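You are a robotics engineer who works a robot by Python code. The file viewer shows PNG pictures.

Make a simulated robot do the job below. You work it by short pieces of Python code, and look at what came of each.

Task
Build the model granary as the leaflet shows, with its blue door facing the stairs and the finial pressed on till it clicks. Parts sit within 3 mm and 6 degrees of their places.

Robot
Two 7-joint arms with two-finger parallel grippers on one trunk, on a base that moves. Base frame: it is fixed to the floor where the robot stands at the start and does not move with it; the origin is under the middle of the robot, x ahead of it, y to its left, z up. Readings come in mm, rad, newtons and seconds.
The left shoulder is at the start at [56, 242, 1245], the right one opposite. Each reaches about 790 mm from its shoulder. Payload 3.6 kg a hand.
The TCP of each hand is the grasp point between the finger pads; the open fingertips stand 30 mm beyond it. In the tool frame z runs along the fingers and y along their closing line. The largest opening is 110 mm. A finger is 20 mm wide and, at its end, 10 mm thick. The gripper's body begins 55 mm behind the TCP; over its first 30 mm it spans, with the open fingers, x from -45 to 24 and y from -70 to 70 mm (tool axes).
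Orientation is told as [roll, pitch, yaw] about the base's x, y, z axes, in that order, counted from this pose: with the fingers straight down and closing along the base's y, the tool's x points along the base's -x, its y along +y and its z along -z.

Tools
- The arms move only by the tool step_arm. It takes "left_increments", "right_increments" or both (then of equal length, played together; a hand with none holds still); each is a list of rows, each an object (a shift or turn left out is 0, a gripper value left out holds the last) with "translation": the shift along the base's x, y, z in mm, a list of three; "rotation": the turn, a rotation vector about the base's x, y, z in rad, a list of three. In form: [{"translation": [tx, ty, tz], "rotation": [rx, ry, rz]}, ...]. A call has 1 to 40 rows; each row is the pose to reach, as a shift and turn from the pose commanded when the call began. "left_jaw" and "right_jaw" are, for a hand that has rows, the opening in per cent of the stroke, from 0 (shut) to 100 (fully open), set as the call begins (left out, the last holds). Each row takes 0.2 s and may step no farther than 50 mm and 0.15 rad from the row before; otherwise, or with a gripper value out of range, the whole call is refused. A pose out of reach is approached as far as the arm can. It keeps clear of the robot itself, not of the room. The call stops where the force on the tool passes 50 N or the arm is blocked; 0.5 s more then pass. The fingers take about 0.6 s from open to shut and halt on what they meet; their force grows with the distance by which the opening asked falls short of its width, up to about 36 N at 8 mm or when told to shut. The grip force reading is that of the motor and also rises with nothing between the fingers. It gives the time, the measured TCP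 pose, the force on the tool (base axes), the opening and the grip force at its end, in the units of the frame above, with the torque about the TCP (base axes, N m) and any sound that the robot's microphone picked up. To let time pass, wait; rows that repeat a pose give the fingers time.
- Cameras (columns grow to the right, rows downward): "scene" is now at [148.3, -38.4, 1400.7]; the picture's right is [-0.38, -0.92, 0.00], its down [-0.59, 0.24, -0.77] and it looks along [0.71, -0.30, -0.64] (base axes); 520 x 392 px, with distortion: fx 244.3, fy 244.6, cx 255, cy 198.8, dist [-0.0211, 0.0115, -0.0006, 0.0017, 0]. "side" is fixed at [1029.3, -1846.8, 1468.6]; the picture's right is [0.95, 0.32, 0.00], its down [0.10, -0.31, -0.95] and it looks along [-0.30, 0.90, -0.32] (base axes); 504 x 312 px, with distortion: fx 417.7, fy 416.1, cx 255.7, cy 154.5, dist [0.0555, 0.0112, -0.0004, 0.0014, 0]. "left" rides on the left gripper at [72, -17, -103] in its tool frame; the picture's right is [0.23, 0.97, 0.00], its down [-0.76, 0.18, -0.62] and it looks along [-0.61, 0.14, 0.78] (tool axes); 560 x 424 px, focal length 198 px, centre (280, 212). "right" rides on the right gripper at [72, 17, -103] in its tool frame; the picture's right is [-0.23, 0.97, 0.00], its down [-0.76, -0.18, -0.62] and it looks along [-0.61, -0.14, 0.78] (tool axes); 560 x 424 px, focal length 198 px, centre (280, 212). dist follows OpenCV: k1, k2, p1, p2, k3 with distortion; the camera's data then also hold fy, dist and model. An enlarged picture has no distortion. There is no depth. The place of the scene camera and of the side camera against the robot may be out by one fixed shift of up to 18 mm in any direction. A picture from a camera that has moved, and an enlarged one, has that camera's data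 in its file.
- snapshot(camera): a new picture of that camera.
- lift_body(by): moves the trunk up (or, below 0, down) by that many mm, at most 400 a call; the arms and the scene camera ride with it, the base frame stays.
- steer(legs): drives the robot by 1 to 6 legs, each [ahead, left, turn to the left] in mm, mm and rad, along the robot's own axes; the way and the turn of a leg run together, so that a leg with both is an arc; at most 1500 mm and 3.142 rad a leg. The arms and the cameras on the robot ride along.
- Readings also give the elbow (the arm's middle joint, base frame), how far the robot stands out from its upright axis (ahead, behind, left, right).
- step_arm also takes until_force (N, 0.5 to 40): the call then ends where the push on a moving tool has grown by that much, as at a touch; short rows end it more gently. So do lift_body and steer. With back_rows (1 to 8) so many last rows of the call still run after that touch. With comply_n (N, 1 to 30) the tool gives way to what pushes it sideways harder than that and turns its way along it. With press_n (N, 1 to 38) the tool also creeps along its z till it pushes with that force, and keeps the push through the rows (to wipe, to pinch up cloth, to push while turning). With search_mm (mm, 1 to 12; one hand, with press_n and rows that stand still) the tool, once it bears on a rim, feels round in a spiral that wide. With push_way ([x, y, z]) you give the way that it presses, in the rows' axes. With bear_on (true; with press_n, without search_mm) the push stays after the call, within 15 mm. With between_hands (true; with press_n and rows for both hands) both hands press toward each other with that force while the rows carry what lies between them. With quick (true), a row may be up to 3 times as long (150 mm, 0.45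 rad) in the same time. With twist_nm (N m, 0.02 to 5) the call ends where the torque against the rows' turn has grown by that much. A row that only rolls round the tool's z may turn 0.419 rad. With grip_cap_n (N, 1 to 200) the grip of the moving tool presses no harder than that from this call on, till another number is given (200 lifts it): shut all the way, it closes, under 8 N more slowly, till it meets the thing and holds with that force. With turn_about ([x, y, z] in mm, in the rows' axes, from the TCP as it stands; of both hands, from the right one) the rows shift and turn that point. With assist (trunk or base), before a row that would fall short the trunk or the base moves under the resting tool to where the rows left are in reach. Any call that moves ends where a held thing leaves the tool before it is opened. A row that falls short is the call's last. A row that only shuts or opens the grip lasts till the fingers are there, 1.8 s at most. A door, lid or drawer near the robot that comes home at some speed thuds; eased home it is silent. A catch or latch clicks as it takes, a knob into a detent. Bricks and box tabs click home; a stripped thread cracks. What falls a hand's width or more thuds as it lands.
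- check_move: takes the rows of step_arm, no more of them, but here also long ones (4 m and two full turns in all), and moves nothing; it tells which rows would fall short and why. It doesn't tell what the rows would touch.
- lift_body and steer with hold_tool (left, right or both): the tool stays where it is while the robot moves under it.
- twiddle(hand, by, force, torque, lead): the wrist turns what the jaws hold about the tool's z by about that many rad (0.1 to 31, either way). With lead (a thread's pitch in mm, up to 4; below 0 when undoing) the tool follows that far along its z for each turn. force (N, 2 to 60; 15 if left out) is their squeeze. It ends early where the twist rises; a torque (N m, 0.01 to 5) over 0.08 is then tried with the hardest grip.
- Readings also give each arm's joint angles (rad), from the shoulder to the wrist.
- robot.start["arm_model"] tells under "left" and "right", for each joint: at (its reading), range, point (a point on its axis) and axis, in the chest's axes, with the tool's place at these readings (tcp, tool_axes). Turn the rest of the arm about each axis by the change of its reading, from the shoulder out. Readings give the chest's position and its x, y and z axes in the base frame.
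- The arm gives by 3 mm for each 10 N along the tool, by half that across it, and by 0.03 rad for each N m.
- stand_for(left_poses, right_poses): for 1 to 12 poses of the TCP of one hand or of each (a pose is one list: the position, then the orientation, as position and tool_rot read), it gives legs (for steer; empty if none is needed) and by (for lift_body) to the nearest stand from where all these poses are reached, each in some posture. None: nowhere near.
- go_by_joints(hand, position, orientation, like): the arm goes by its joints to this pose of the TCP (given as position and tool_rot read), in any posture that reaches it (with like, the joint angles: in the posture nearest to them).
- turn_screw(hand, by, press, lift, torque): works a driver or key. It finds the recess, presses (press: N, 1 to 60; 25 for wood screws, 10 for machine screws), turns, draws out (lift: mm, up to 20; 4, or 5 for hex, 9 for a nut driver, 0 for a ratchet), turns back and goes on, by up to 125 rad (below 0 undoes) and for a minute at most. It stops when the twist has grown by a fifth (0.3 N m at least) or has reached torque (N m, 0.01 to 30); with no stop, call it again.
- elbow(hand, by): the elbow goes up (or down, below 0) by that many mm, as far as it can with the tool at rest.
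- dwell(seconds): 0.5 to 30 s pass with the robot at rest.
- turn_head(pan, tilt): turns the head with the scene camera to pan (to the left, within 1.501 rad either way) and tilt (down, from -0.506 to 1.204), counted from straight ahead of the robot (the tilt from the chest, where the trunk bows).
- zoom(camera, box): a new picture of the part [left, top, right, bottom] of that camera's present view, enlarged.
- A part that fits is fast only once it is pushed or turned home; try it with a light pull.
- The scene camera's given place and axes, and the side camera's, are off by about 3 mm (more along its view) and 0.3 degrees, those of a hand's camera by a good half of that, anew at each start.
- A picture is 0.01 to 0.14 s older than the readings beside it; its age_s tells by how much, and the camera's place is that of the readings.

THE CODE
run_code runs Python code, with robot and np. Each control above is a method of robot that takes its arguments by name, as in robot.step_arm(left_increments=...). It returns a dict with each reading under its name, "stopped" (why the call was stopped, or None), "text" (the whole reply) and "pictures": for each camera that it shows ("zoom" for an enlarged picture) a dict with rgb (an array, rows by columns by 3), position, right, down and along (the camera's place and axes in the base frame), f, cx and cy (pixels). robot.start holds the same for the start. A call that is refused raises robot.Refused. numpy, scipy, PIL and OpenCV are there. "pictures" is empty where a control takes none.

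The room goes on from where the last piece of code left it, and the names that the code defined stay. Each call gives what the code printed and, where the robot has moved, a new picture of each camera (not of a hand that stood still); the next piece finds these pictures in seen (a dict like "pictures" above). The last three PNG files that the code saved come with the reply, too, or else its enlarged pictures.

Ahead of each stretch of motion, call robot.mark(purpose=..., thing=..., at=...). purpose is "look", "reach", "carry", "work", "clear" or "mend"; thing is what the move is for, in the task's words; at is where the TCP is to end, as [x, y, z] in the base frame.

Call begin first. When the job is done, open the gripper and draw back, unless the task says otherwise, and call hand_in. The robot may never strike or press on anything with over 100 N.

Request:
begin()

```text
The code runs in /workdir/runs/start0.
clock: 0.0
left_position: [411.7, -9.1, 1278.4]
left_tool_rot: [0.001, 0.001, 0.001]
left_contact_force: [0.0, -0.2, -0.1]
left_moment: [0.01, 0.0, 0.04]
left_finger_gap: 109.8
left_finger_force: 0.0
left_joint angles: [2.276, 0.148, -1.63, 1.442, 2.861, -2.068, 2.007]
left_elbow: [314.8, 260.2, 1422.3]
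right_position: [321.3, -343.4, 1181.6]
right_tool_rot: [0.0, 0.001, 0.003]
right_contact_force: [0.6, 1.0, -0.5]
right_moment: [0.02, 0.0, -0.01]
right_finger_gap: 110.1
right_finger_force: 0.0
right_joint angles: [0.148, 2.405, 0.003, 2.255, 2.681, -1.332, 0.864]
right_elbow: [73.4, -453.2, 1475.0]
trunk travel left (down, up): [-360.0, 403.0]
robot x, y, heading: [0.5, 2.9, -0.002]
stands out: [469.0, 270.0, 319.0, 528.0]
chest position: [36.3, -0.7, 1246.8]
chest axes: [[0.995, 0.0, -0.0995], [0.0, 1.0, 0.0002], [0.0995, -0.0002, 0.995]]
head pan, tilt: [-0.394, 0.688]
at 0 s; pictures: scene, right, left, side
```

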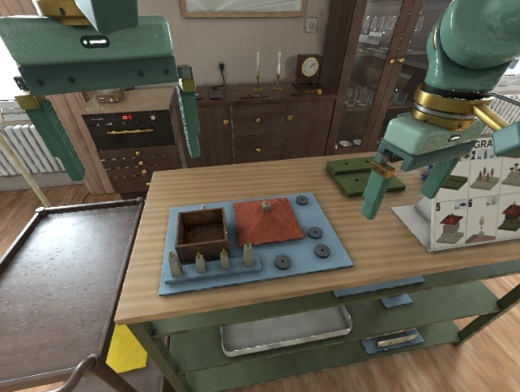

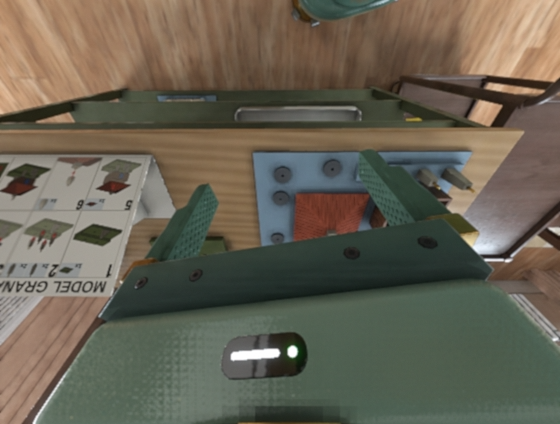

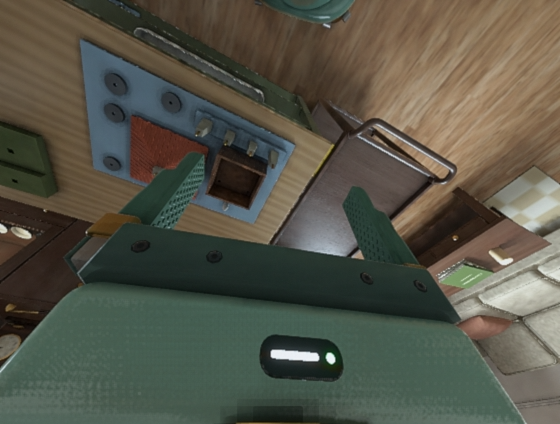

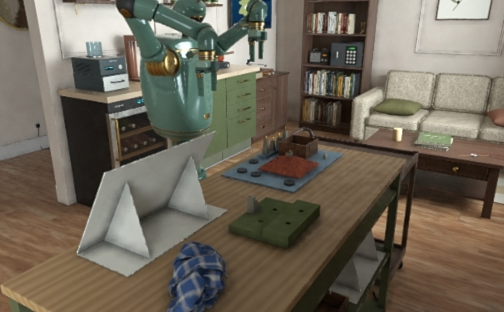

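```python
from PIL import Image
import cv2, json
print(robot.start.keys())
print(robot.start['arm_model'])
for k,v in robot.start['pictures'].items():
    print(k,{a:b for a,b in v.items() if a!='rgb'})
def save(p,name,scale=1):
    im=Image.fromarray(np.asarray(p['rgb']).astype(np.uint8))
    if scale!=1: im=im.resize((int(im.width*scale),int(im.height*scale)),Image.LANCZOS)
    im.save(name)
def z(cam,box,name=None,scale=1):
    r=robot.zoom(camera=cam,box=box)
    p=r['pictures']['zoom']
    if name: save(p,name,scale)
    return p
p=z('right',[0,140,180,310],'a.png')
print({a:b for a,b in p.items() if a!='rgb'},p['rgb'].shape)
p2=z('scene',[150,180,360,310],'b.png')
p3=z('scene',[410,130,520,260],'c.png')
```

```text
dict_keys(['stopped', 'text', 'clock', 'left_position', 'left_tool_rot', 'left_contact_force', 'left_moment', 'left_finger_gap', 'left_finger_force', 'left_joint angles', 'left_elbow', 'right_position', 'right_tool_rot', 'right_contact_force', 'right_moment', 'right_finger_gap', 'right_finger_force', 'right_joint angles', 'right_elbow', 'trunk travel left (down, up)', 'robot x, y, heading', 'stands out', 'chest position', 'chest axes', 'head pan, tilt', 'pictures', 'arm_model'])
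{'left': {'at': [2.27521, 0.14888, -1.62944, 1.44112, 2.8599, -2.06891, 2.0073], 'range': [[-1.15192, 2.96706], [-0.40143, 2.56563], [-2.56563, 2.56563], [0.03491, 2.51327], [-2.86234, 2.86234], [-2.86234, 2.86234], [-3.00197, 3.00197]], 'point': [[19.5, 173.9, 0.2], [19.5, 241.9, 0.2], [90.0, 255.8, 60.2], [258.9, 259.4, 201.6], [302.9, 179.0, 232.3], [351.2, -8.9, 258.5], [356.7, -9.0, 203.8]], 'axis': [[0.0, -1.0, 0.0002], [-0.6479, 0.0001, 0.7617], [-0.7533, -0.1485, -0.6407], [0.6402, 0.0578, -0.766], [-0.2469, 0.9597, -0.1339], [-0.8311, 0.3658, 0.4189], [-0.1001, 0.0004, 0.995]], 'slides': [False, False, False, False, False, False, False], 'tcp': [370.2, -9.0, 69.5], 'tool_axes': [[-0.995, -0.0007, -0.1001], [-0.0007, 1.0, -0.0005], [0.1001, -0.0004, -0.995]]}, 'right': {'at': [0.1487, 2.40437, 0.00314, 2.25497, 2.68013, -1.33186, 0.86446], 'range': [[-1.15192, 2.96706], [-0.40143, 2.56563], [-2.56563, 2.56563], [0.03491, 2.51327], [-2.86234, 2.86234], [-2.86234, 2.86234], [-3.00197, 3.00197]], 'point': [[19.5, -173.5, 0.2], [19.5, -241.5, 0.3], [9.2, -304.4, 68.8], [14.0, -451.1, 233.1], [106.7, -427.0, 220.6], [270.4, -343.4, 152.8], [275.8, -343.4, 98.1]], 'axis': [[0.0, -1.0, 0.0002], [-0.9889, 0.0, -0.1485], [-0.11, -0.6721, 0.7323], [-0.103, 0.7405, 0.6641], [0.8356, 0.4266, -0.3461], [0.7059, -0.561, -0.4325], [0.0994, 0.0005, -0.9951]], 'slides': [False, False, False, False, False, False, False], 'tcp': [289.2, -343.3, -36.3], 'tool_axes': [[-0.9951, -0.0012, -0.0994], [-0.0012, 1.0, 0.0004], [0.0994, 0.0005, -0.9951]]}}
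scene {'position': array([ 148.3,  -38.4, 1400.7]), 'right': array([-0.3838, -0.9234,  0.    ]), 'down': array([-0.5865,  0.2438, -0.7723]), 'along': array([ 0.7132, -0.2965, -0.6352]), 'f': 244.3, 'cx': 255.0, 'cy': 198.8, 'fy': 244.6, 'dist': array([-0.0211,  0.0115, -0.0006,  0.0017,  0.    ]), 'model': 'radial', 'age_s': 0.027}
right {'position': array([ 249. , -326.8, 1285.7]), 'right': array([0.225 , 0.9743, 0.0012]), 'down': array([ 0.7626, -0.1769,  0.6222]), 'along': array([ 0.6064, -0.1391, -0.7829]), 'f': 198.0, 'cx': 280.0, 'cy': 212.0, 'age_s': 0.044}
left {'position': array([ 339.3,  -24.9, 1380.8]), 'right': array([-0.2287,  0.9735, -0.0011]), 'down': array([0.7605, 0.1794, 0.6241]), 'along': array([ 0.6078,  0.1418, -0.7813]), 'f': 198.0, 'cx': 280.0, 'cy': 212.0, 'age_s': 0.023}
side {'position': array([ 1029.3, -1846.8,  1468.6]), 'right': array([0.9467, 0.322 , 0.    ]), 'down': array([ 0.1042, -0.3064, -0.9462]), 'along': array([-0.3047,  0.8958, -0.3237]), 'f': 417.7, 'cx': 255.7, 'cy': 154.5, 'fy': 416.1, 'dist': array([ 0.0555,  0.0112, -0.0004,  0.0014,  0.    ]), 'model': 'radial', 'age_s': 0.029}
{'position': array([ 249. , -326.8, 1285.7]), 'right': array([0.225 , 0.9743, 0.0012]), 'down': array([ 0.7626, -0.1769,  0.6222]), 'along': array([ 0.6064, -0.1391, -0.7829]), 'f': 493.8, 'cx': 698.4, 'cy': 179.6, 'age_s': 0.044} (424, 560, 3)
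at 0 s; pictures: a.png, b.png, c.png
```

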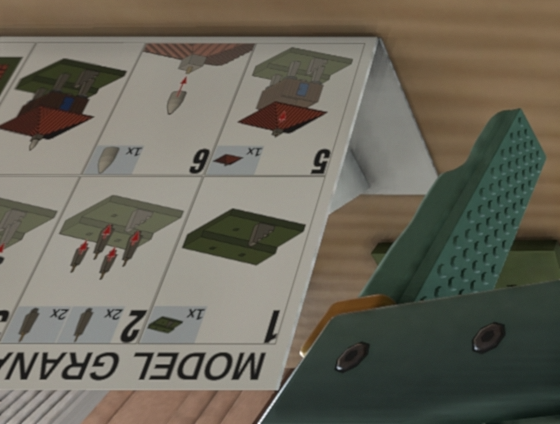

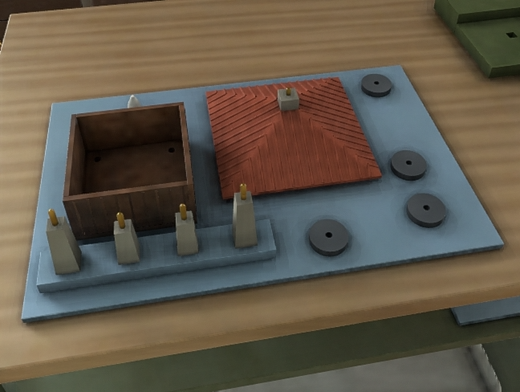

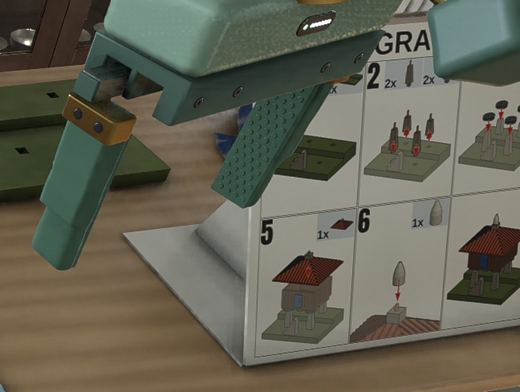

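```python
def zr(cam,box,name,rot=False):
    p=z(cam,box)
    a=p['rgb']
    if rot: a=a[::-1,::-1]
    Image.fromarray(a).resize((a.shape[1]*2,a.shape[0]*2),Image.LANCZOS).save(name)
    return p
zr('right',[0,205,130,303],'a.png',True)
zr('right',[0,145,150,225],'b.png',True)
zr('scene',[433,135,520,200],'c.png')
```

```text
at 0 s; pictures: a.png, b.png, c.png
```

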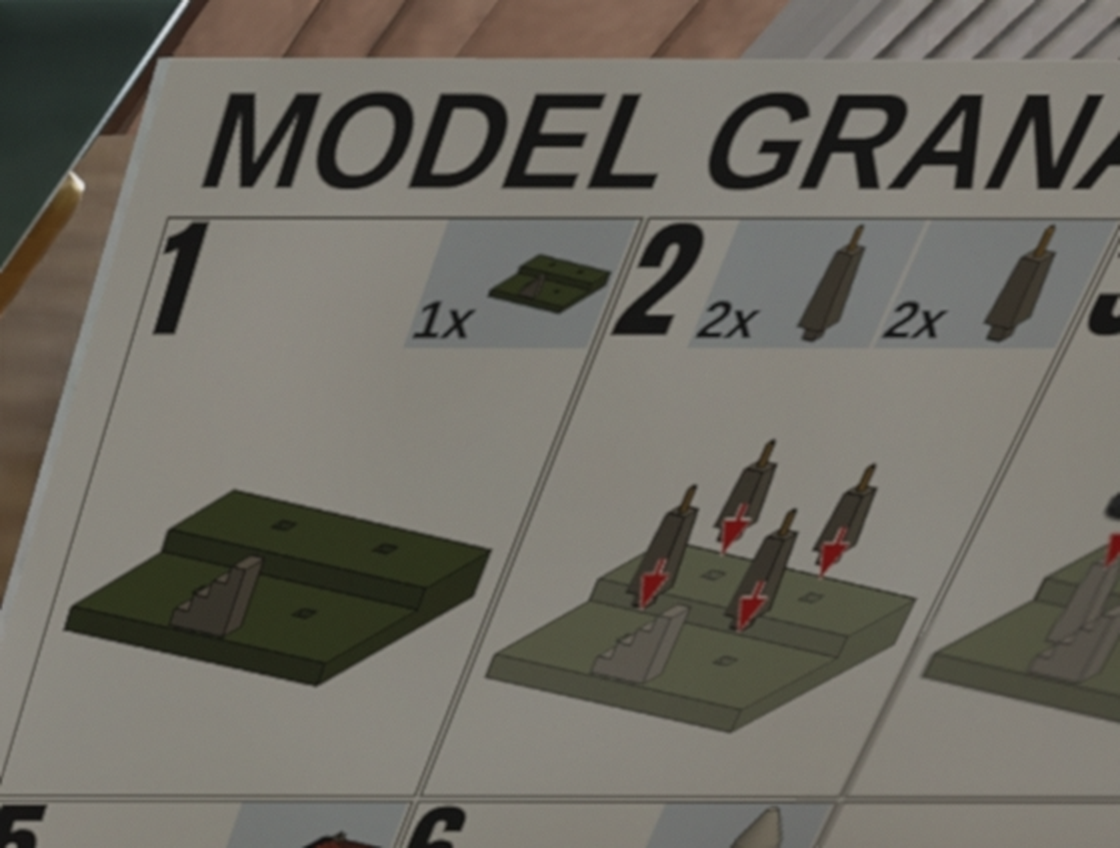

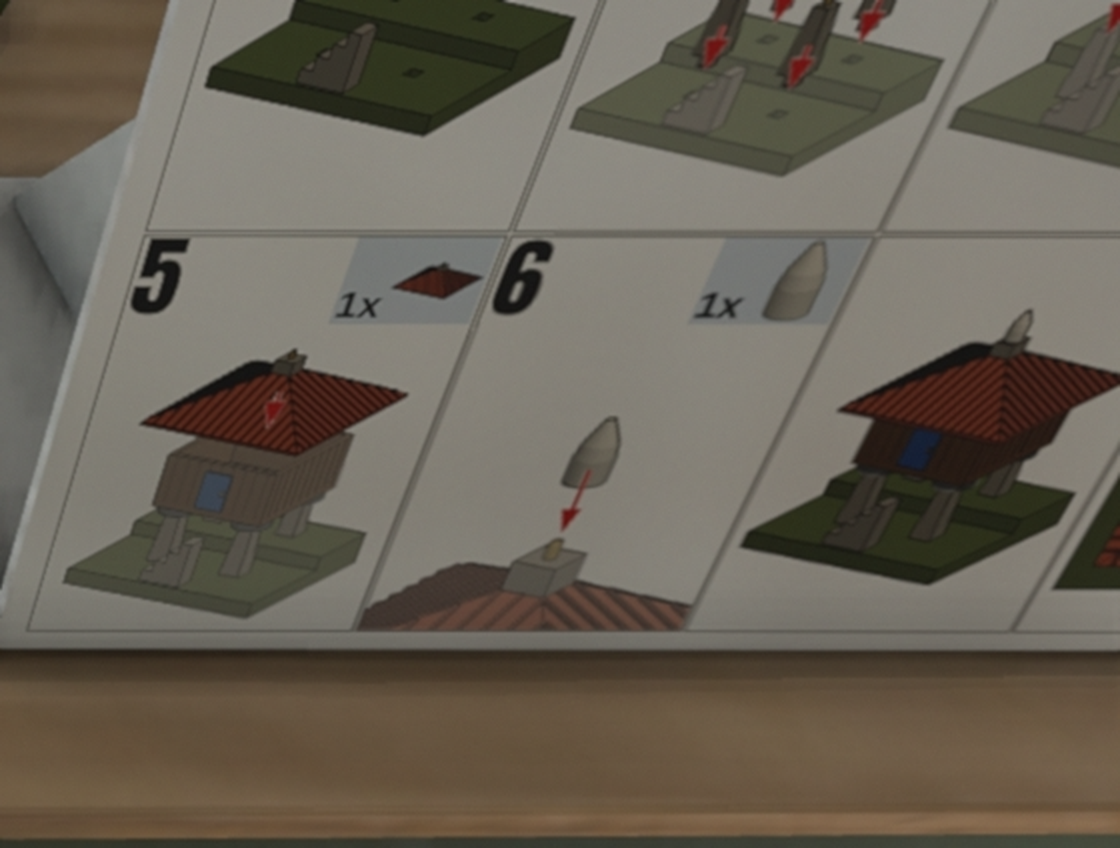

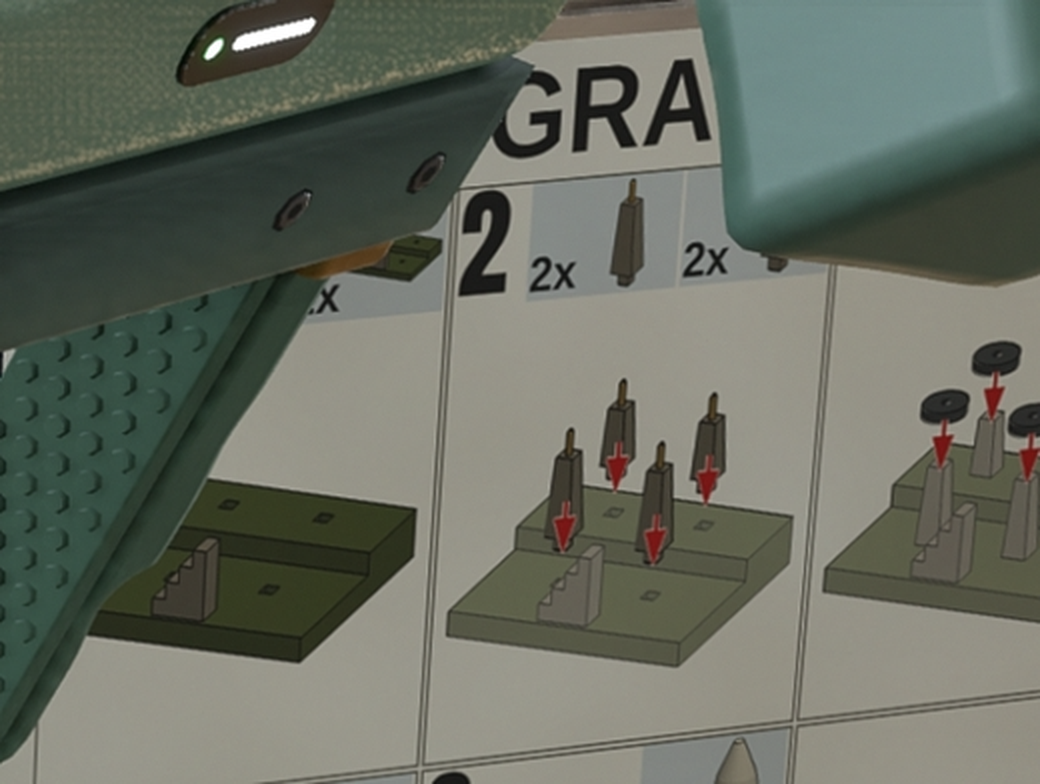

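```python
P={}
def zz(key,cam,box,scale=2,show=True):
    p=z(cam,box); P[key]=p
    if show: save(p,key+'.png',scale)
    return p
def ray(p,u,v):
    x=(u-p['cx'])/p['f']; y=(v-p['cy'])/p.get('fy',p['f'])
    if 'dist' in p and p.get('dist') is not None:
        K=np.array([[p['f'],0,p['cx']],[0,p.get('fy',p['f']),p['cy']],[0,0,1.]])
        x,y=cv2.undistortPoints(np.array([[[u,v]]],float),K,np.array(p['dist'],float))[0,0]
    d=np.array(p['along'])+x*np.array(p['right'])+y*np.array(p['down'])
    return np.array(p['position'],float),d/np.linalg.norm(d)
def onz(p,u,v,zv):
    o,d=ray(p,u,v); return o+d*(zv-o[2])/d[2]
def proj(p,X):
    X=np.atleast_2d(np.array(X,float))-np.array(p['position'])
    c=np.stack([X@np.array(p['right']),X@np.array(p['down']),X@np.array(p['along'])],1)
    K=np.array([[p['f'],0,p['cx']],[0,p.get('fy',p['f']),p['cy']],[0,0,1.]])
    d=np.array(p['dist'],float) if p.get('dist') is not None else np.zeros(5)
    return cv2.projectPoints(c,np.zeros(3),np.zeros(3),K,d)[0][:,0]
def tri(obs):
    A=np.zeros((3,3));b=np.zeros(3);R=[]
    for p,u,v in obs:
        o,d=ray(p,u,v);M=np.eye(3)-np.outer(d,d);A+=M;b+=M@o;R.append((o,M))
    X=np.linalg.solve(A,b)
    return X,[round(float(np.linalg.norm(M@(X-o))),2) for o,M in R]
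np.set_printoptions(precision=2,suppress=True,linewidth=150)
zz('s0_base','scene',[320,140,420,215]);zz('side_base','side',[220,180,330,260]);zz('side_mat','side',[215,120,345,200])
```

```text
at 0 s; pictures: s0_base.png, side_base.png, side_mat.png
```

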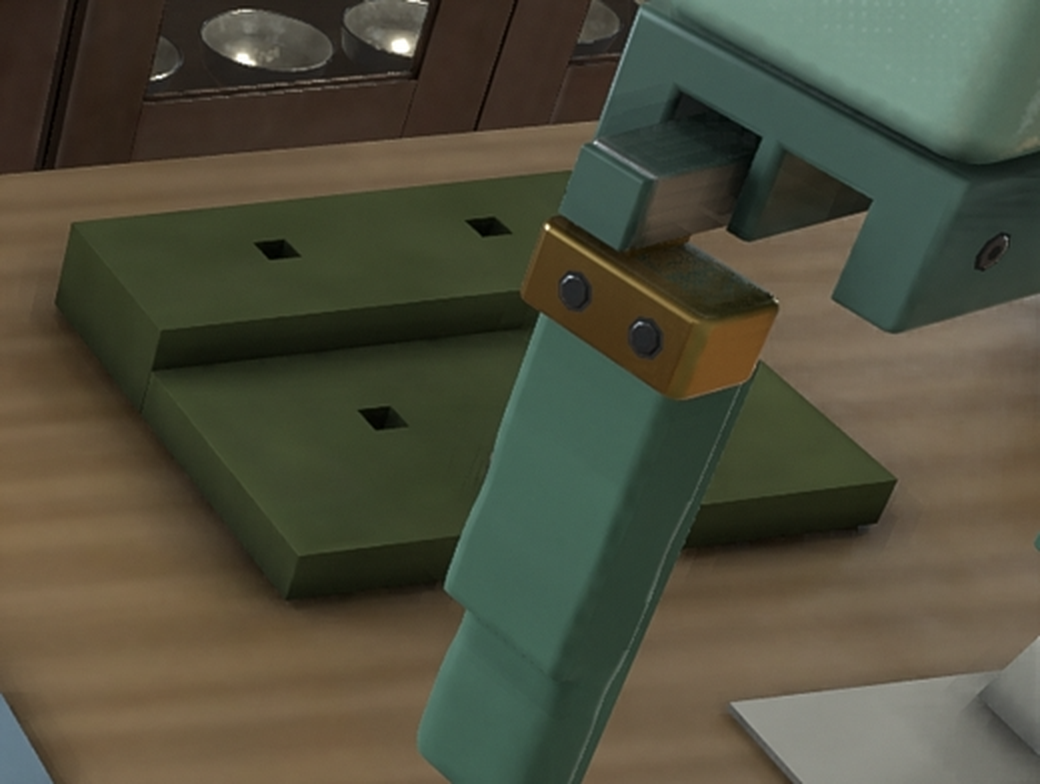

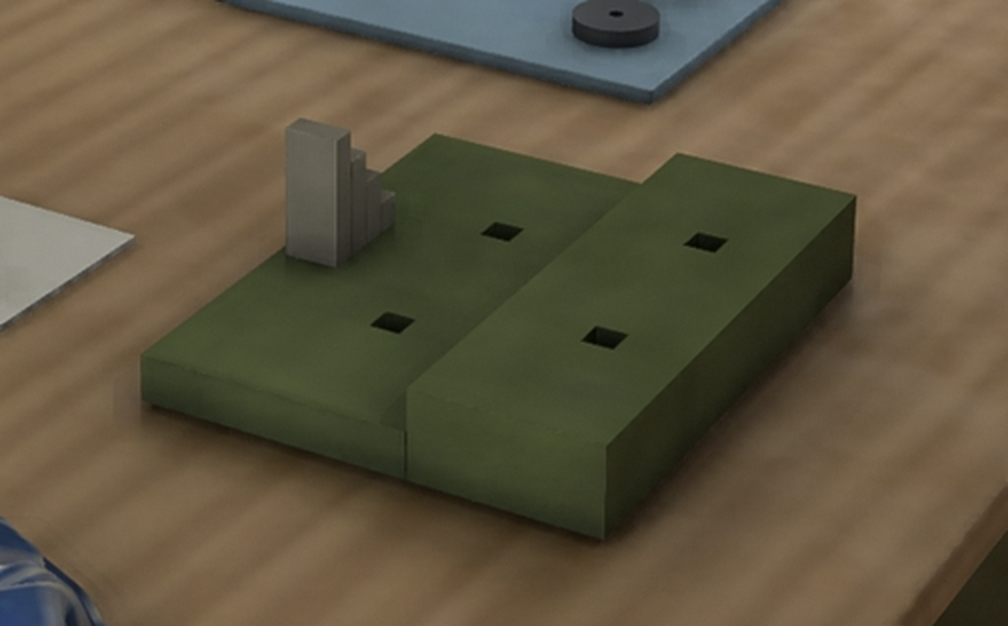

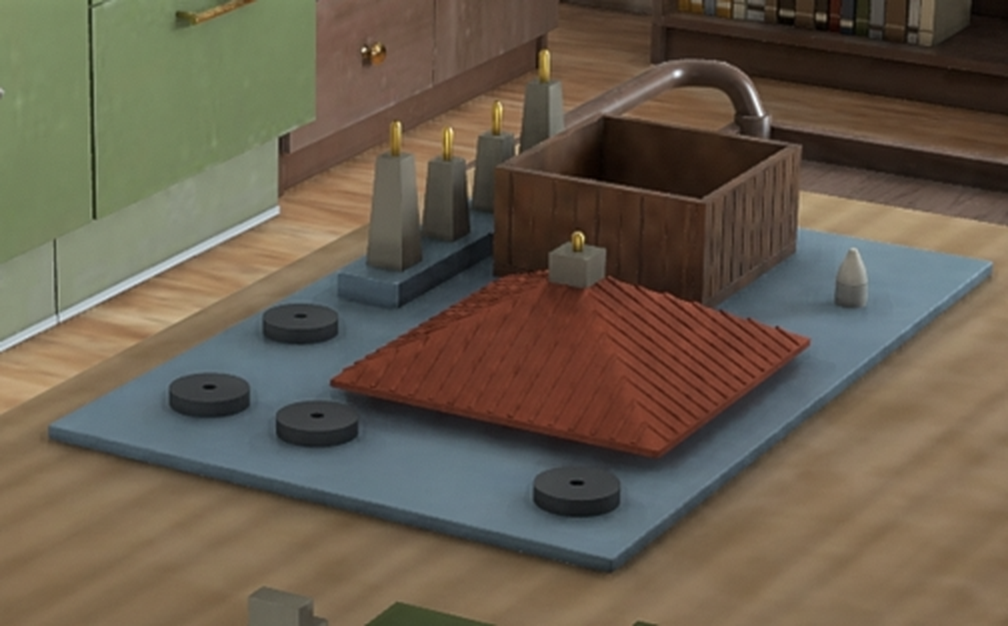

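```python
zz('s0_posts','scene',[155,195,275,295]);zz('l0_mat','left',[175,85,305,225]);zz('r0_mat','right',[245,135,400,255])
```

```text
at 0 s; pictures: s0_posts.png, l0_mat.png, r0_mat.png
```

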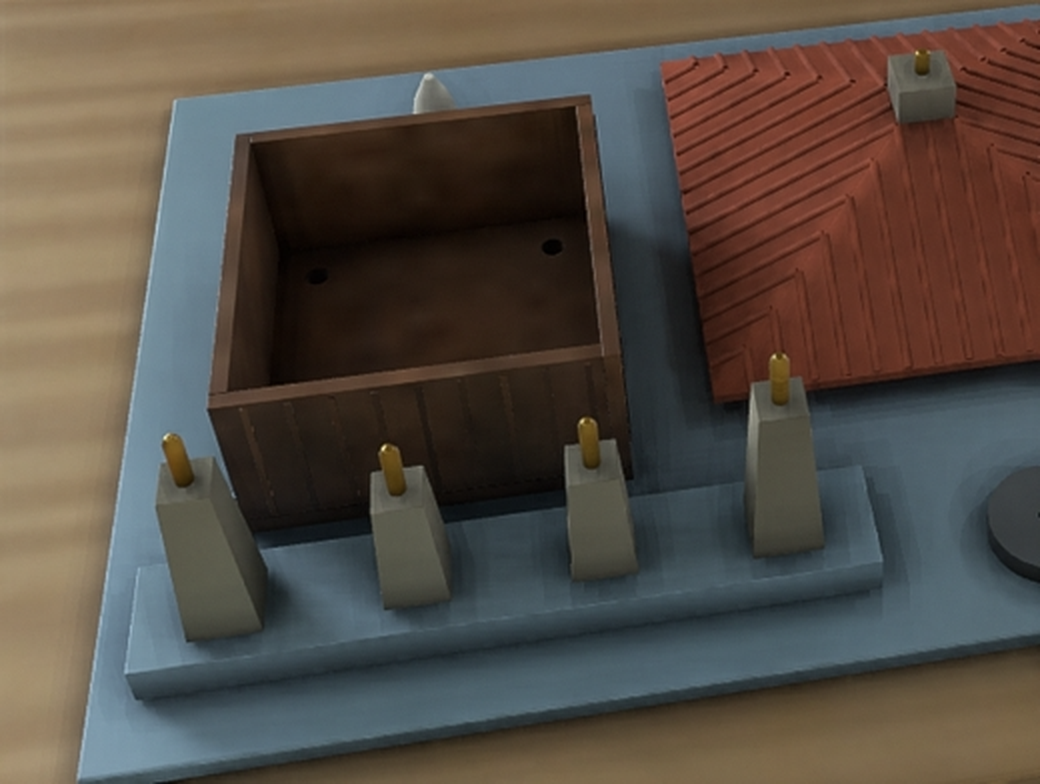

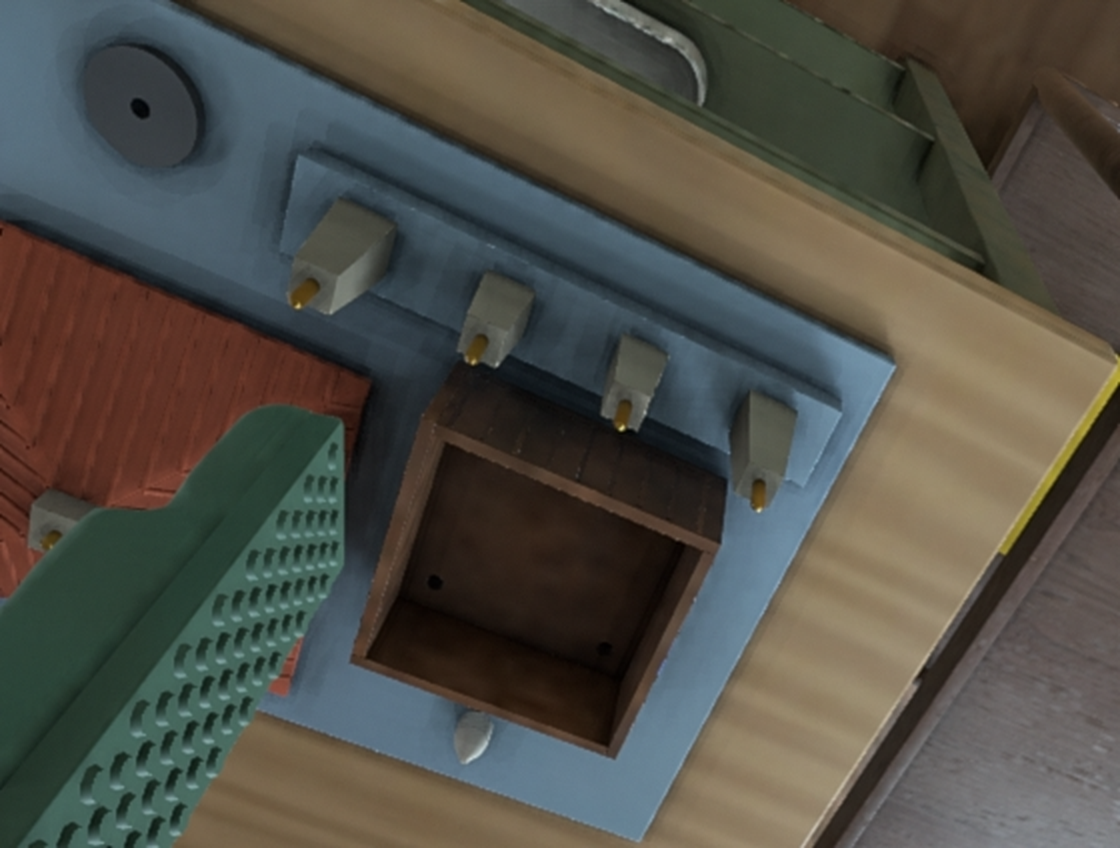

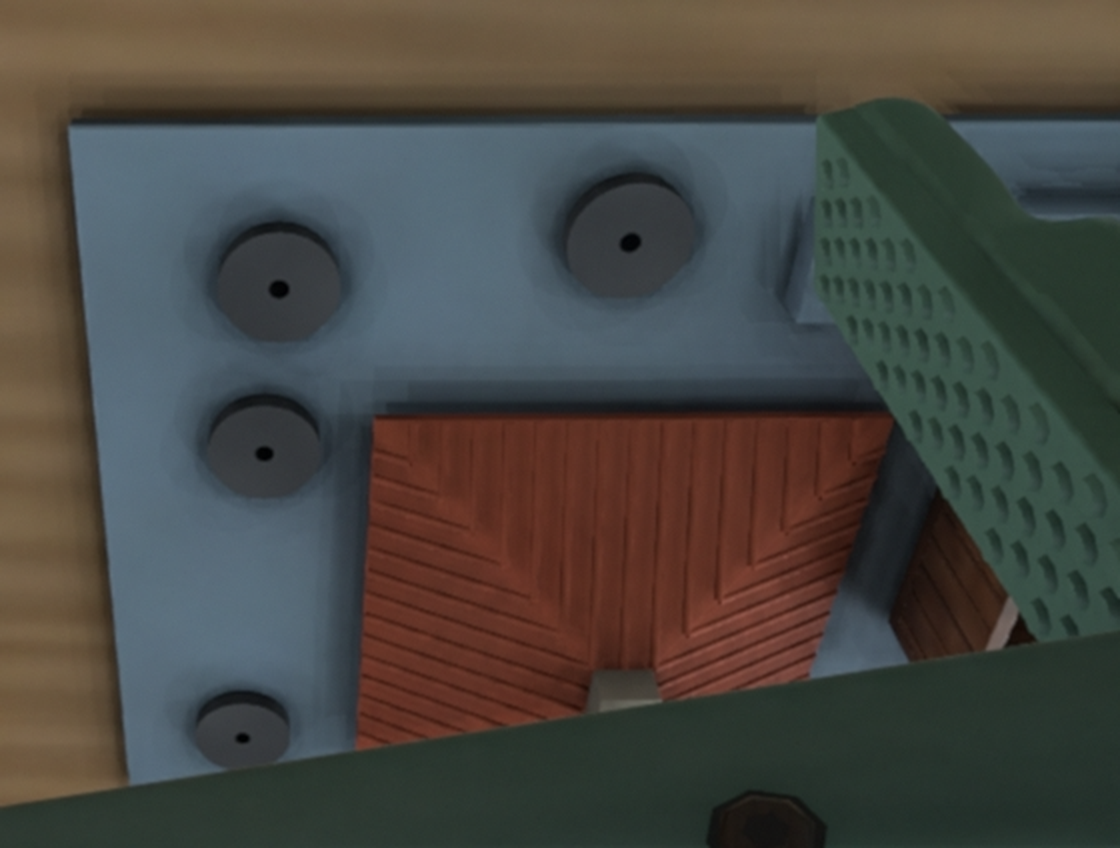

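```python
def o(k,u,v,s=2): return (P[k],(u+0.5)/s-0.5,(v+0.5)/s-0.5)
pts={
'tipA':[o('s0_posts',171,436),o('l0_mat',758,508),o('side_mat',544,52)],
'tipB':[o('s0_posts',388,446),o('l0_mat',622,428),o('side_mat',498,102)],
'tipC':[o('s0_posts',587,420),o('l0_mat',472,361),o('side_mat',448,128)],
'tipD':[o('s0_posts',779,355),o('l0_mat',296,304),o('side_mat',396,122)],
'fin':[o('s0_posts',429,74),o('l0_mat',467,760),o('side_mat',853,248)],
'rooftip':[o('s0_posts',922,52),o('l0_mat',46,545),o('side_mat',578,232)],
'b_nl':[o('s0_posts',208,410),o('l0_mat',719,549),o('side_mat',603,115)],
'b_nr':[o('s0_posts',620,354),o('l0_mat',424,416),o('side_mat',495,166)],
'b_fl':[o('s0_posts',237,135),o('l0_mat',614,757),o('side_mat',802,146)],
'b_fr':[o('s0_posts',590,96),o('l0_mat',351,661),o('side_mat',706,203)],
'disc1':[o('l0_mat',140,108),o('r0_mat',630,242),o('side_mat',301,316)],
'disc2':[o('r0_mat',279,289),o('side_mat',209,387)],
'disc3':[o('r0_mat',264,453),o('side_mat',317,415)],
'disc4':[o('r0_mat',242,738),o('side_mat',577,483)],
'h_fl':[o('s0_base',277,249),o('side_base',706,242)],
'h_fr':[o('s0_base',488,227),o('side_base',604,337)],
'h_nl':[o('s0_base',382,418),o('side_base',502,231)],
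'base_nl':[o('s0_base',300,557),o('side_base',436,134)],
'base_nr':[o('s0_base',896,480),o('side_base',141,355)],
'base_fl':[o('s0_base',73,223),o('side_base',857,196)],
'base_ml':[o('s0_base',160,331),o('side_base',678,153)],
'mat_nl':[o('s0_posts',78,779),o('l0_mat',895,365)],
'mat_fl':[o('s0_posts',174,100),o('l0_mat',641,840),o('side_mat',992,263)],
}
for k,v in pts.items():
    print(k,*tri(v), '  2:',*tri(v[:2]))
```

```text
tipA [546.92   5.   956.83] [1.35, 0.89, 1.94]   2: [545.94   5.13 959.91] [0.42, 0.42]
tipB [534.41 -52.27 939.28] [1.31, 1.79, 1.73]   2: [535.42 -51.97 939.21] [1.3, 1.3]
tipC [ 521.42 -110.5   938.28] [1.59, 2.34, 2.31]   2: [ 523.45 -110.37  937.  ] [1.6, 1.6]
tipD [ 507.91 -168.19  956.45] [2.16, 2.82, 2.33]   2: [ 510.04 -168.33  955.  ] [2.19, 2.19]
fin [ 757.2  -109.61  889.53] [2.56, 2.43, 0.41]   2: [ 747.72 -108.06  899.19] [2.18, 2.18]
rooftip [ 640.24 -276.83  938.68] [2.37, 2.34, 0.76]   2: [ 640.43 -276.62  938.99] [2.32, 2.32]
b_nl [586.03  -4.08 922.33] [0.18, 0.72, 0.71]   2: [588.1   -3.81 920.  ] [0.08, 0.08]
b_nr [ 554.71 -130.32  924.08] [1.88, 2.02, 1.49]   2: [ 554.78 -129.86  925.27] [1.79, 1.79]
b_fl [711.41 -32.79 922.63] [1.4, 1.84, 0.56]   2: [699.72 -32.81 934.26] [0.39, 0.39]
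b_fr [ 682.32 -158.56  922.89] [1.93, 1.91, 0.12]   2: [ 678.65 -157.46  926.91] [1.83, 1.83]
disc1 [ 480.49 -253.55  864.67] [3.49, 1.79, 2.14]   2: [ 484.1  -254.15  858.04] [1.46, 1.46]
disc2 [ 468.94 -371.    864.96] [0.65, 0.65]   2: [ 468.94 -371.    864.96] [0.65, 0.65]
disc3 [ 534.07 -390.55  864.46] [0.18, 0.18]   2: [ 534.07 -390.55  864.46] [0.18, 0.18]
disc4 [ 680.42 -433.33  862.96] [1.15, 1.15]   2: [ 680.42 -433.33  862.96] [1.15, 1.15]
h_fl [ 787.09 -702.45  887.68] [0.58, 0.58]   2: [ 787.09 -702.45  887.68] [0.58, 0.58]
h_fr [ 768.87 -790.25  887.29] [0.83, 0.83]   2: [ 768.87 -790.25  887.29] [0.83, 0.83]
h_nl [ 698.71 -684.27  869.87] [0.89, 0.89]   2: [ 698.71 -684.27  869.87] [0.89, 0.89]
base_nl [ 644.5  -602.89  869.64] [0.49, 0.49]   2: [ 644.5  -602.89  869.64] [0.49, 0.49]
base_nr [ 598.87 -827.61  869.13] [1.41, 1.41]   2: [ 598.87 -827.61  869.13] [1.41, 1.41]
base_fl [ 835.26 -641.79  887.12] [0.04, 0.04]   2: [ 835.26 -641.79  887.12] [0.04, 0.04]
base_ml [ 757.24 -625.13  887.39] [0.45, 0.45]   2: [ 757.24 -625.13  887.39] [0.45, 0.45]
mat_nl [515.28  57.95 857.49] [0.45, 0.45]   2: [515.28  57.95 857.49] [0.45, 0.45]
mat_fl [823.22 -10.43 855.74] [1.64, 1.63, 0.24]   2: [808.27 -10.94 869.76] [0.51, 0.51]
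at 0 s; pictures: none, as the robot has not moved
```

```python
yaw=-0.21
pl=[[787,-702,930,0,0,yaw],[769,-790,930,0,0,yaw],[699,-684,930,0,0,yaw],[681,-772,930,0,0,yaw],[734,-737,1080,0,0,yaw]]
pk=[[547,5,930,0,0,yaw],[508,-168,930,0,0,yaw],[470,-371,885,0,0,yaw],[757,-110,890,0,0,yaw]]
for name,kw in [('R all',dict(right_poses=pl+pk)),('R place',dict(right_poses=pl)),('L all',dict(left_poses=pl+pk)),('L place',dict(left_poses=pl)),('R pick',dict(right_poses=pk)),('both',dict(right_poses=pl,left_poses=pk))]:
    try:
        r=robot.stand_for(**kw); print(name,r['text'])
    except Exception as e: print(name,'ERR',e)
S=robot.start['pictures']['scene']
for nm,(u,v) in dict(tnl=(114,322),tfl=(153,172),tn2=(520,257),tf2=(370,152),lf=(391,208),ln=(431,252)).items():
    print(nm,onz(S,u,v,850))
```

```text
R all legs: None
by: None
R place legs: [[75.0, -525.0, 0.0], [0.0, 0.0, 0.524]]
by: -200.0
L all legs: None
by: None
L place legs: [[75.0, -525.0, 0.0], [0.0, 0.0, -1.571]]
by: -100.0
R pick legs: [[150.0, 150.0, 0.0]]
by: -200.0
both legs: None
by: None
tnl [490.15 158.4  850.  ]
tfl [1087.92   26.06  850.  ]
tn2 [ 252.25 -872.56  850.  ]
tf2 [ 877.05 -918.78  850.  ]
lf [ 543.38 -703.61  850.  ]
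ln [ 358.34 -662.36  850.  ]
at 0 s; pictures: scene, side
```

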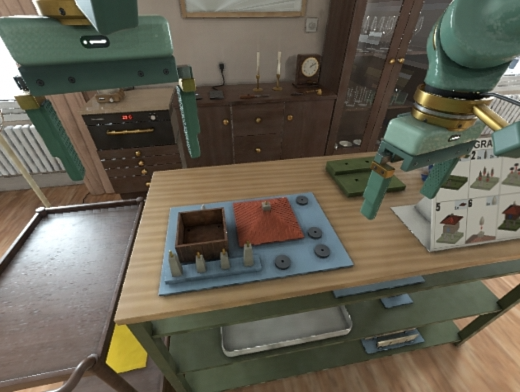

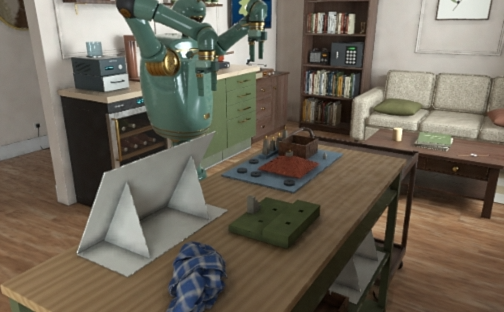

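```python
zz('a','left',[220,0,400,100]);zz('b','right',[250,0,430,130]);zz('c','side',[60,0,300,280])
from scipy.spatial.transform import Rotation as Rot
AM=robot.start['arm_model']
def fk(hand,q,full=False):
    m=AM[hand];R=np.eye(3);t=np.zeros(3);pts=[];axs=[]
    for i in range(7):
        a=np.array(m['axis'][i]);a=a/np.linalg.norm(a);p=np.array(m['point'][i])
        pts.append(R@p+t);axs.append(R@a)
        Ri=Rot.from_rotvec(a*(q[i]-m['at'][i])).as_matrix()
        t=R@(p-Ri@p)+t;R=R@Ri
    X=R@np.array(m['tcp'])+t;T=R@np.array(m['tool_axes']).T
    return (X,T,np.array(pts),np.array(axs)) if full else (X,T)
for h in ['left']:
    X,T,pp,ax=fk(h,AM[h]['at'],True)
    print(X,T,pp,sep='\n')
    print(np.linalg.norm(np.diff(np.vstack([pp,X]),axis=0),axis=1))
    print([round(float(ax[i]@ax[i+1]),2) for i in range(6)])
```

```text
[370.2  -9.   69.5]
[[-0.99 -0.    0.1 ]
 [-0.    1.   -0.  ]
 [-0.1  -0.   -0.99]]
[[ 19.5 173.9   0.2]
 [ 19.5 241.9   0.2]
 [ 90.  255.8  60.2]
 [258.9 259.4 201.6]
 [302.9 179.  232.3]
 [351.2  -8.9 258.5]
 [356.7  -9.  203.8]]
[ 68.    93.61 220.3   96.66 195.77  54.98 134.98]
[0.0, 0.0, -0.0, -0.0, 0.5, 0.5]
at 0 s; pictures: a.png, b.png, c.png
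```

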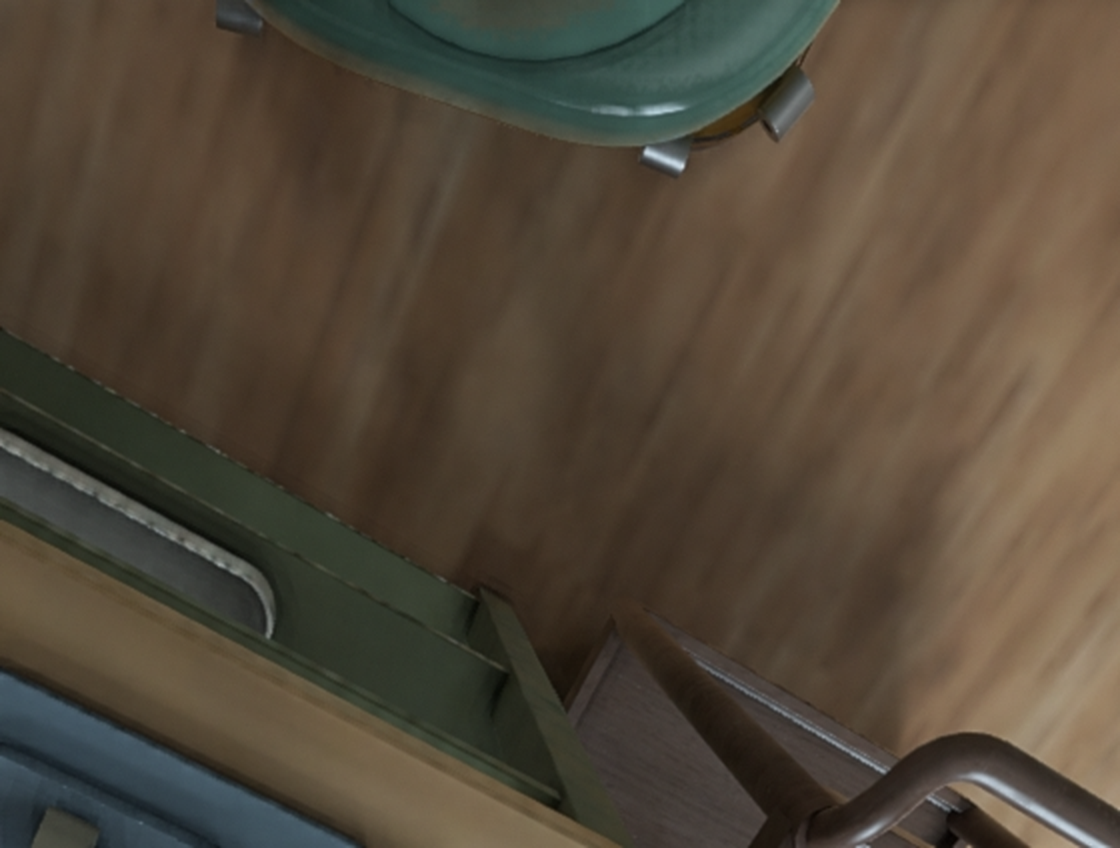

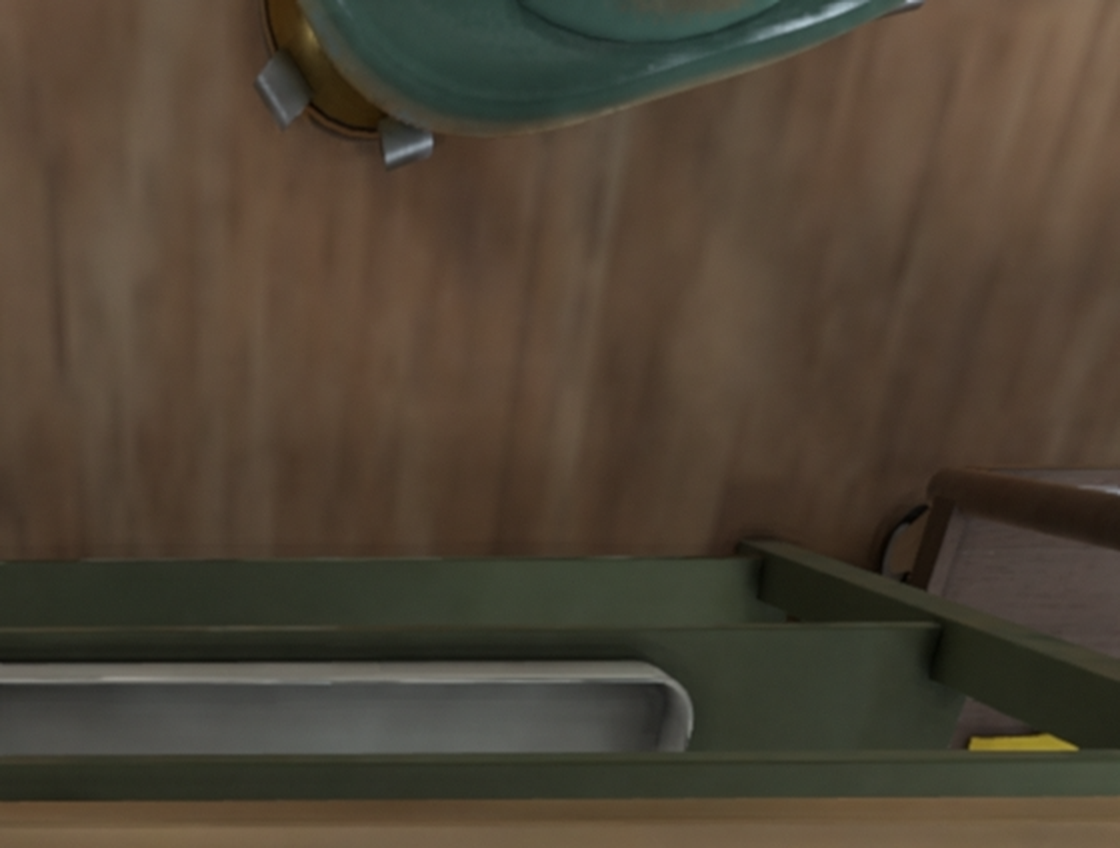

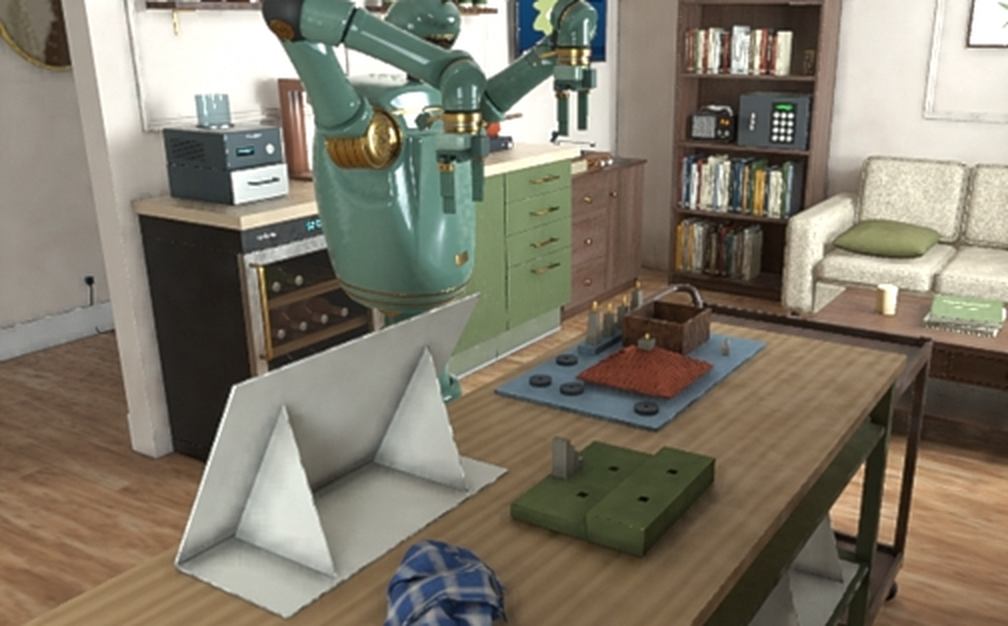

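```python
TH=np.radians(-12.5)
eu=np.array([np.cos(TH),np.sin(TH),0]);ev=np.array([-np.sin(TH),np.cos(TH),0]);ez=np.array([0,0,1.])
def uv(X): X=np.array(X,float);return np.array([X@eu,X@ev,X[2]])
def W(u,v,zv): return u*eu+v*ev+zv*ez
print('wheel L',tri([o('a',680,177),o('b',922,3)]))
print('wheel R',tri([o('a',258,35),o('b',392,168)]))
for zz_ in (20,60,150,250):
    print(zz_,onz(*o('a',680,177),zz_),onz(*o('a',780,140),zz_),onz(*o('b',392,168),zz_),onz(*o('b',283,128),zz_),onz(*o('a',450,105),zz_),onz(*o('b',700,85),zz_))
X,e=tri([o('a',484,585),o('b',742,540)]);print('leg foot',uv(X),e)
X,e=tri([o('a',507,672),o('b',940,623)]);print('shelf',uv(X),e)
for nm,(u,v) in dict(a=(178,565),b=(295,617),c=(508,469)).items(): print(nm,uv(onz(*o('c',u,v),850)))
R0=robot.start['pictures']['right']
X,e=tri([o('c',481,293),(R0,112,296)]);print('leaflet top left',uv(X),e)
X,e=tri([(S,431,252),(R0,151,154)]);print('leaflet bottom left',uv(X),e)
```

```text
wheel L (array([193.52, 175.67, 131.01]), [4.01, 4.01])
wheel R (array([ 185.37, -153.79,   32.64]), [0.2, 0.2])
20 [184.86 192.44  20.  ] [146.12 262.11  20.  ] [ 184.92 -152.1    20.  ] [ 145.03 -228.21   20.  ] [187.17  -0.49  20.  ] [191.2   72.73  20.  ]
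60 [189.4  186.05  60.  ] [151.8  253.68  60.  ] [ 186.95 -157.63   60.  ] [ 148.32 -231.33   60.  ] [191.64  -1.21  60.  ] [193.03  60.1   60.  ]
150 [199.61 171.67 150.  ] [164.58 234.69 150.  ] [ 191.5  -170.05  150.  ] [ 155.71 -238.34  150.  ] [201.7   -2.82 150.  ] [197.14  31.69 150.  ]
250 [210.96 155.7  250.  ] [178.77 213.6  250.  ] [ 196.56 -183.85  250.  ] [ 163.92 -246.13  250.  ] [212.88  -4.62 250.  ] [201.71   0.13 250.  ]
leg foot [458.68 225.81   4.01] [2.45, 2.45]
shelf [463.63 218.17 388.25] [3.51, 3.51]
a [ 485.78 -985.35  850.  ]
b [ 686.43 -986.39  850.  ]
c [ 678.44 -565.66  850.  ]
leaflet top left [ 632.86 -555.14 1109.74] [1.13, 1.13]
leaflet bottom left [ 478.14 -543.39  874.91] [0.38, 0.38]
at 0 s; pictures: none, as the robot has not moved
```

```python
from scipy.optimize import least_squares, minimize
R0T=np.array([[-1,0,0],[0,1,0],[0,0,-1.]])
def Rtool(rpy): return Rot.from_euler('xyz',rpy).as_matrix()@R0T
def rpy_of(R): return Rot.from_matrix(R@R0T.T).as_euler('xyz')
rs=robot.start
print(np.array(rs['chest axes']).T@fk('left',rs['left_joint angles'])[0]+rs['chest position'])
def row(hand,pos,rpy,st):
    return dict(translation=list(np.array(pos,float)-st[hand+'_position']),rotation=list(Rot.from_matrix(Rtool(rpy)@Rtool(st[hand+'_tool_rot']).T).as_rotvec()))
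for zt in (930,1050):
  for d in (560,600,640,680,720,760,800):
    r=robot.check_move(left_increments=[row('left',[56+d*np.cos(0.3),242-d*np.sin(0.3),zt],[0,0,0],rs)])
    print(zt,d,r['text'][:400].replace('\n',' | '))
```

```text
[ 410.97  -10.08 1278.99]
930 560 every row is in reach
930 600 left hand would fall short: row 1 (row 1: the arm is stretched; short by 12.0 mm and 0.0 rad; the last pose is in reach with the trunk moved by -150.0 mm; with assist the robot looks for a place from which the rows are in reach)
930 640 left hand would fall short: row 1 (row 1: the arm is stretched; short by 78.0 mm and 0.0 rad; the last pose is in reach with the trunk moved by -150.0 mm; with assist the robot looks for a place from which the rows are in reach)
930 680 left hand would fall short: row 1 (row 1: the arm is stretched; short by 136.0 mm and 0.0 rad; the last pose is in reach with the trunk moved by -250.0 mm; with assist the robot looks for a place from which the rows are in reach)
930 720 left hand would fall short: row 1 (row 1: the arm is stretched; short by 191.0 mm and 0.0 rad; no clear posture reaches the last pose from here; it does with the base 100.0 mm ahead and 0.0 to the left and the trunk moved by -300.0; with assist the robot looks for a place from which the rows are in reach)
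930 760 left hand would fall short: row 1 (row 1: the arm is stretched; short by 242.0 mm and 0.0 rad; no clear posture reaches the last pose from here; it does with the base 200.0 mm ahead and 0.0 to the left and the trunk moved by -150.0; with assist the robot looks for a place from which the rows are in reach)
930 800 left hand would fall short: row 1 (row 1: the arm is stretched; short by 288.0 mm and 0.0 rad; no clear posture reaches the last pose from here; it does with the base 200.0 mm ahead and 0.0 to the left and the trunk moved by -300.0; with assist the robot looks for a place from which the rows are in reach)
1050 560 every row is in reach
1050 600 every row is in reach
1050 640 left hand would fall short: row 1 (row 1: the arm is stretched; short by 63.0 mm and 0.0 rad; the last pose is in reach with the trunk moved by -250.0 mm; with assist the robot looks for a place from which the rows are in reach)
1050 680 left hand would fall short: row 1 (row 1: the arm is stretched; short by 119.0 mm and 0.0 rad; no clear posture reaches the last pose from here; it does with the base 100.0 mm ahead and 0.0 to the left and the trunk moved by -150.0; with assist the robot looks for a place from which the rows are in reach)
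1050 720 left hand would fall short: row 1 (row 1: the arm is stretched; short by 170.0 mm and 0.0 rad; no clear posture reaches the last pose from here; it does with the base 200.0 mm ahead and 0.0 to the left; with assist the robot looks for a place from which the rows are in reach)
1050 760 left hand would fall short: row 1 (row 1: the arm is stretched; short by 219.0 mm and 0.0 rad; no clear posture reaches the last pose from here; it does with the base 200.0 mm ahead and 0.0 to the left and the trunk moved by -150.0; with assist the robot looks for a place from which the rows are in reach)
1050 800 left hand would fall short: row 1 (row 1: the arm is stretched; short by 264.0 mm and 0.0 rad; no clear posture reaches the last pose from here; it does with the base 300.0 mm ahead and 0.0 to the left; with assist the robot looks for a place from which the rows are in reach)
at 0 s; pictures: scene, side
```

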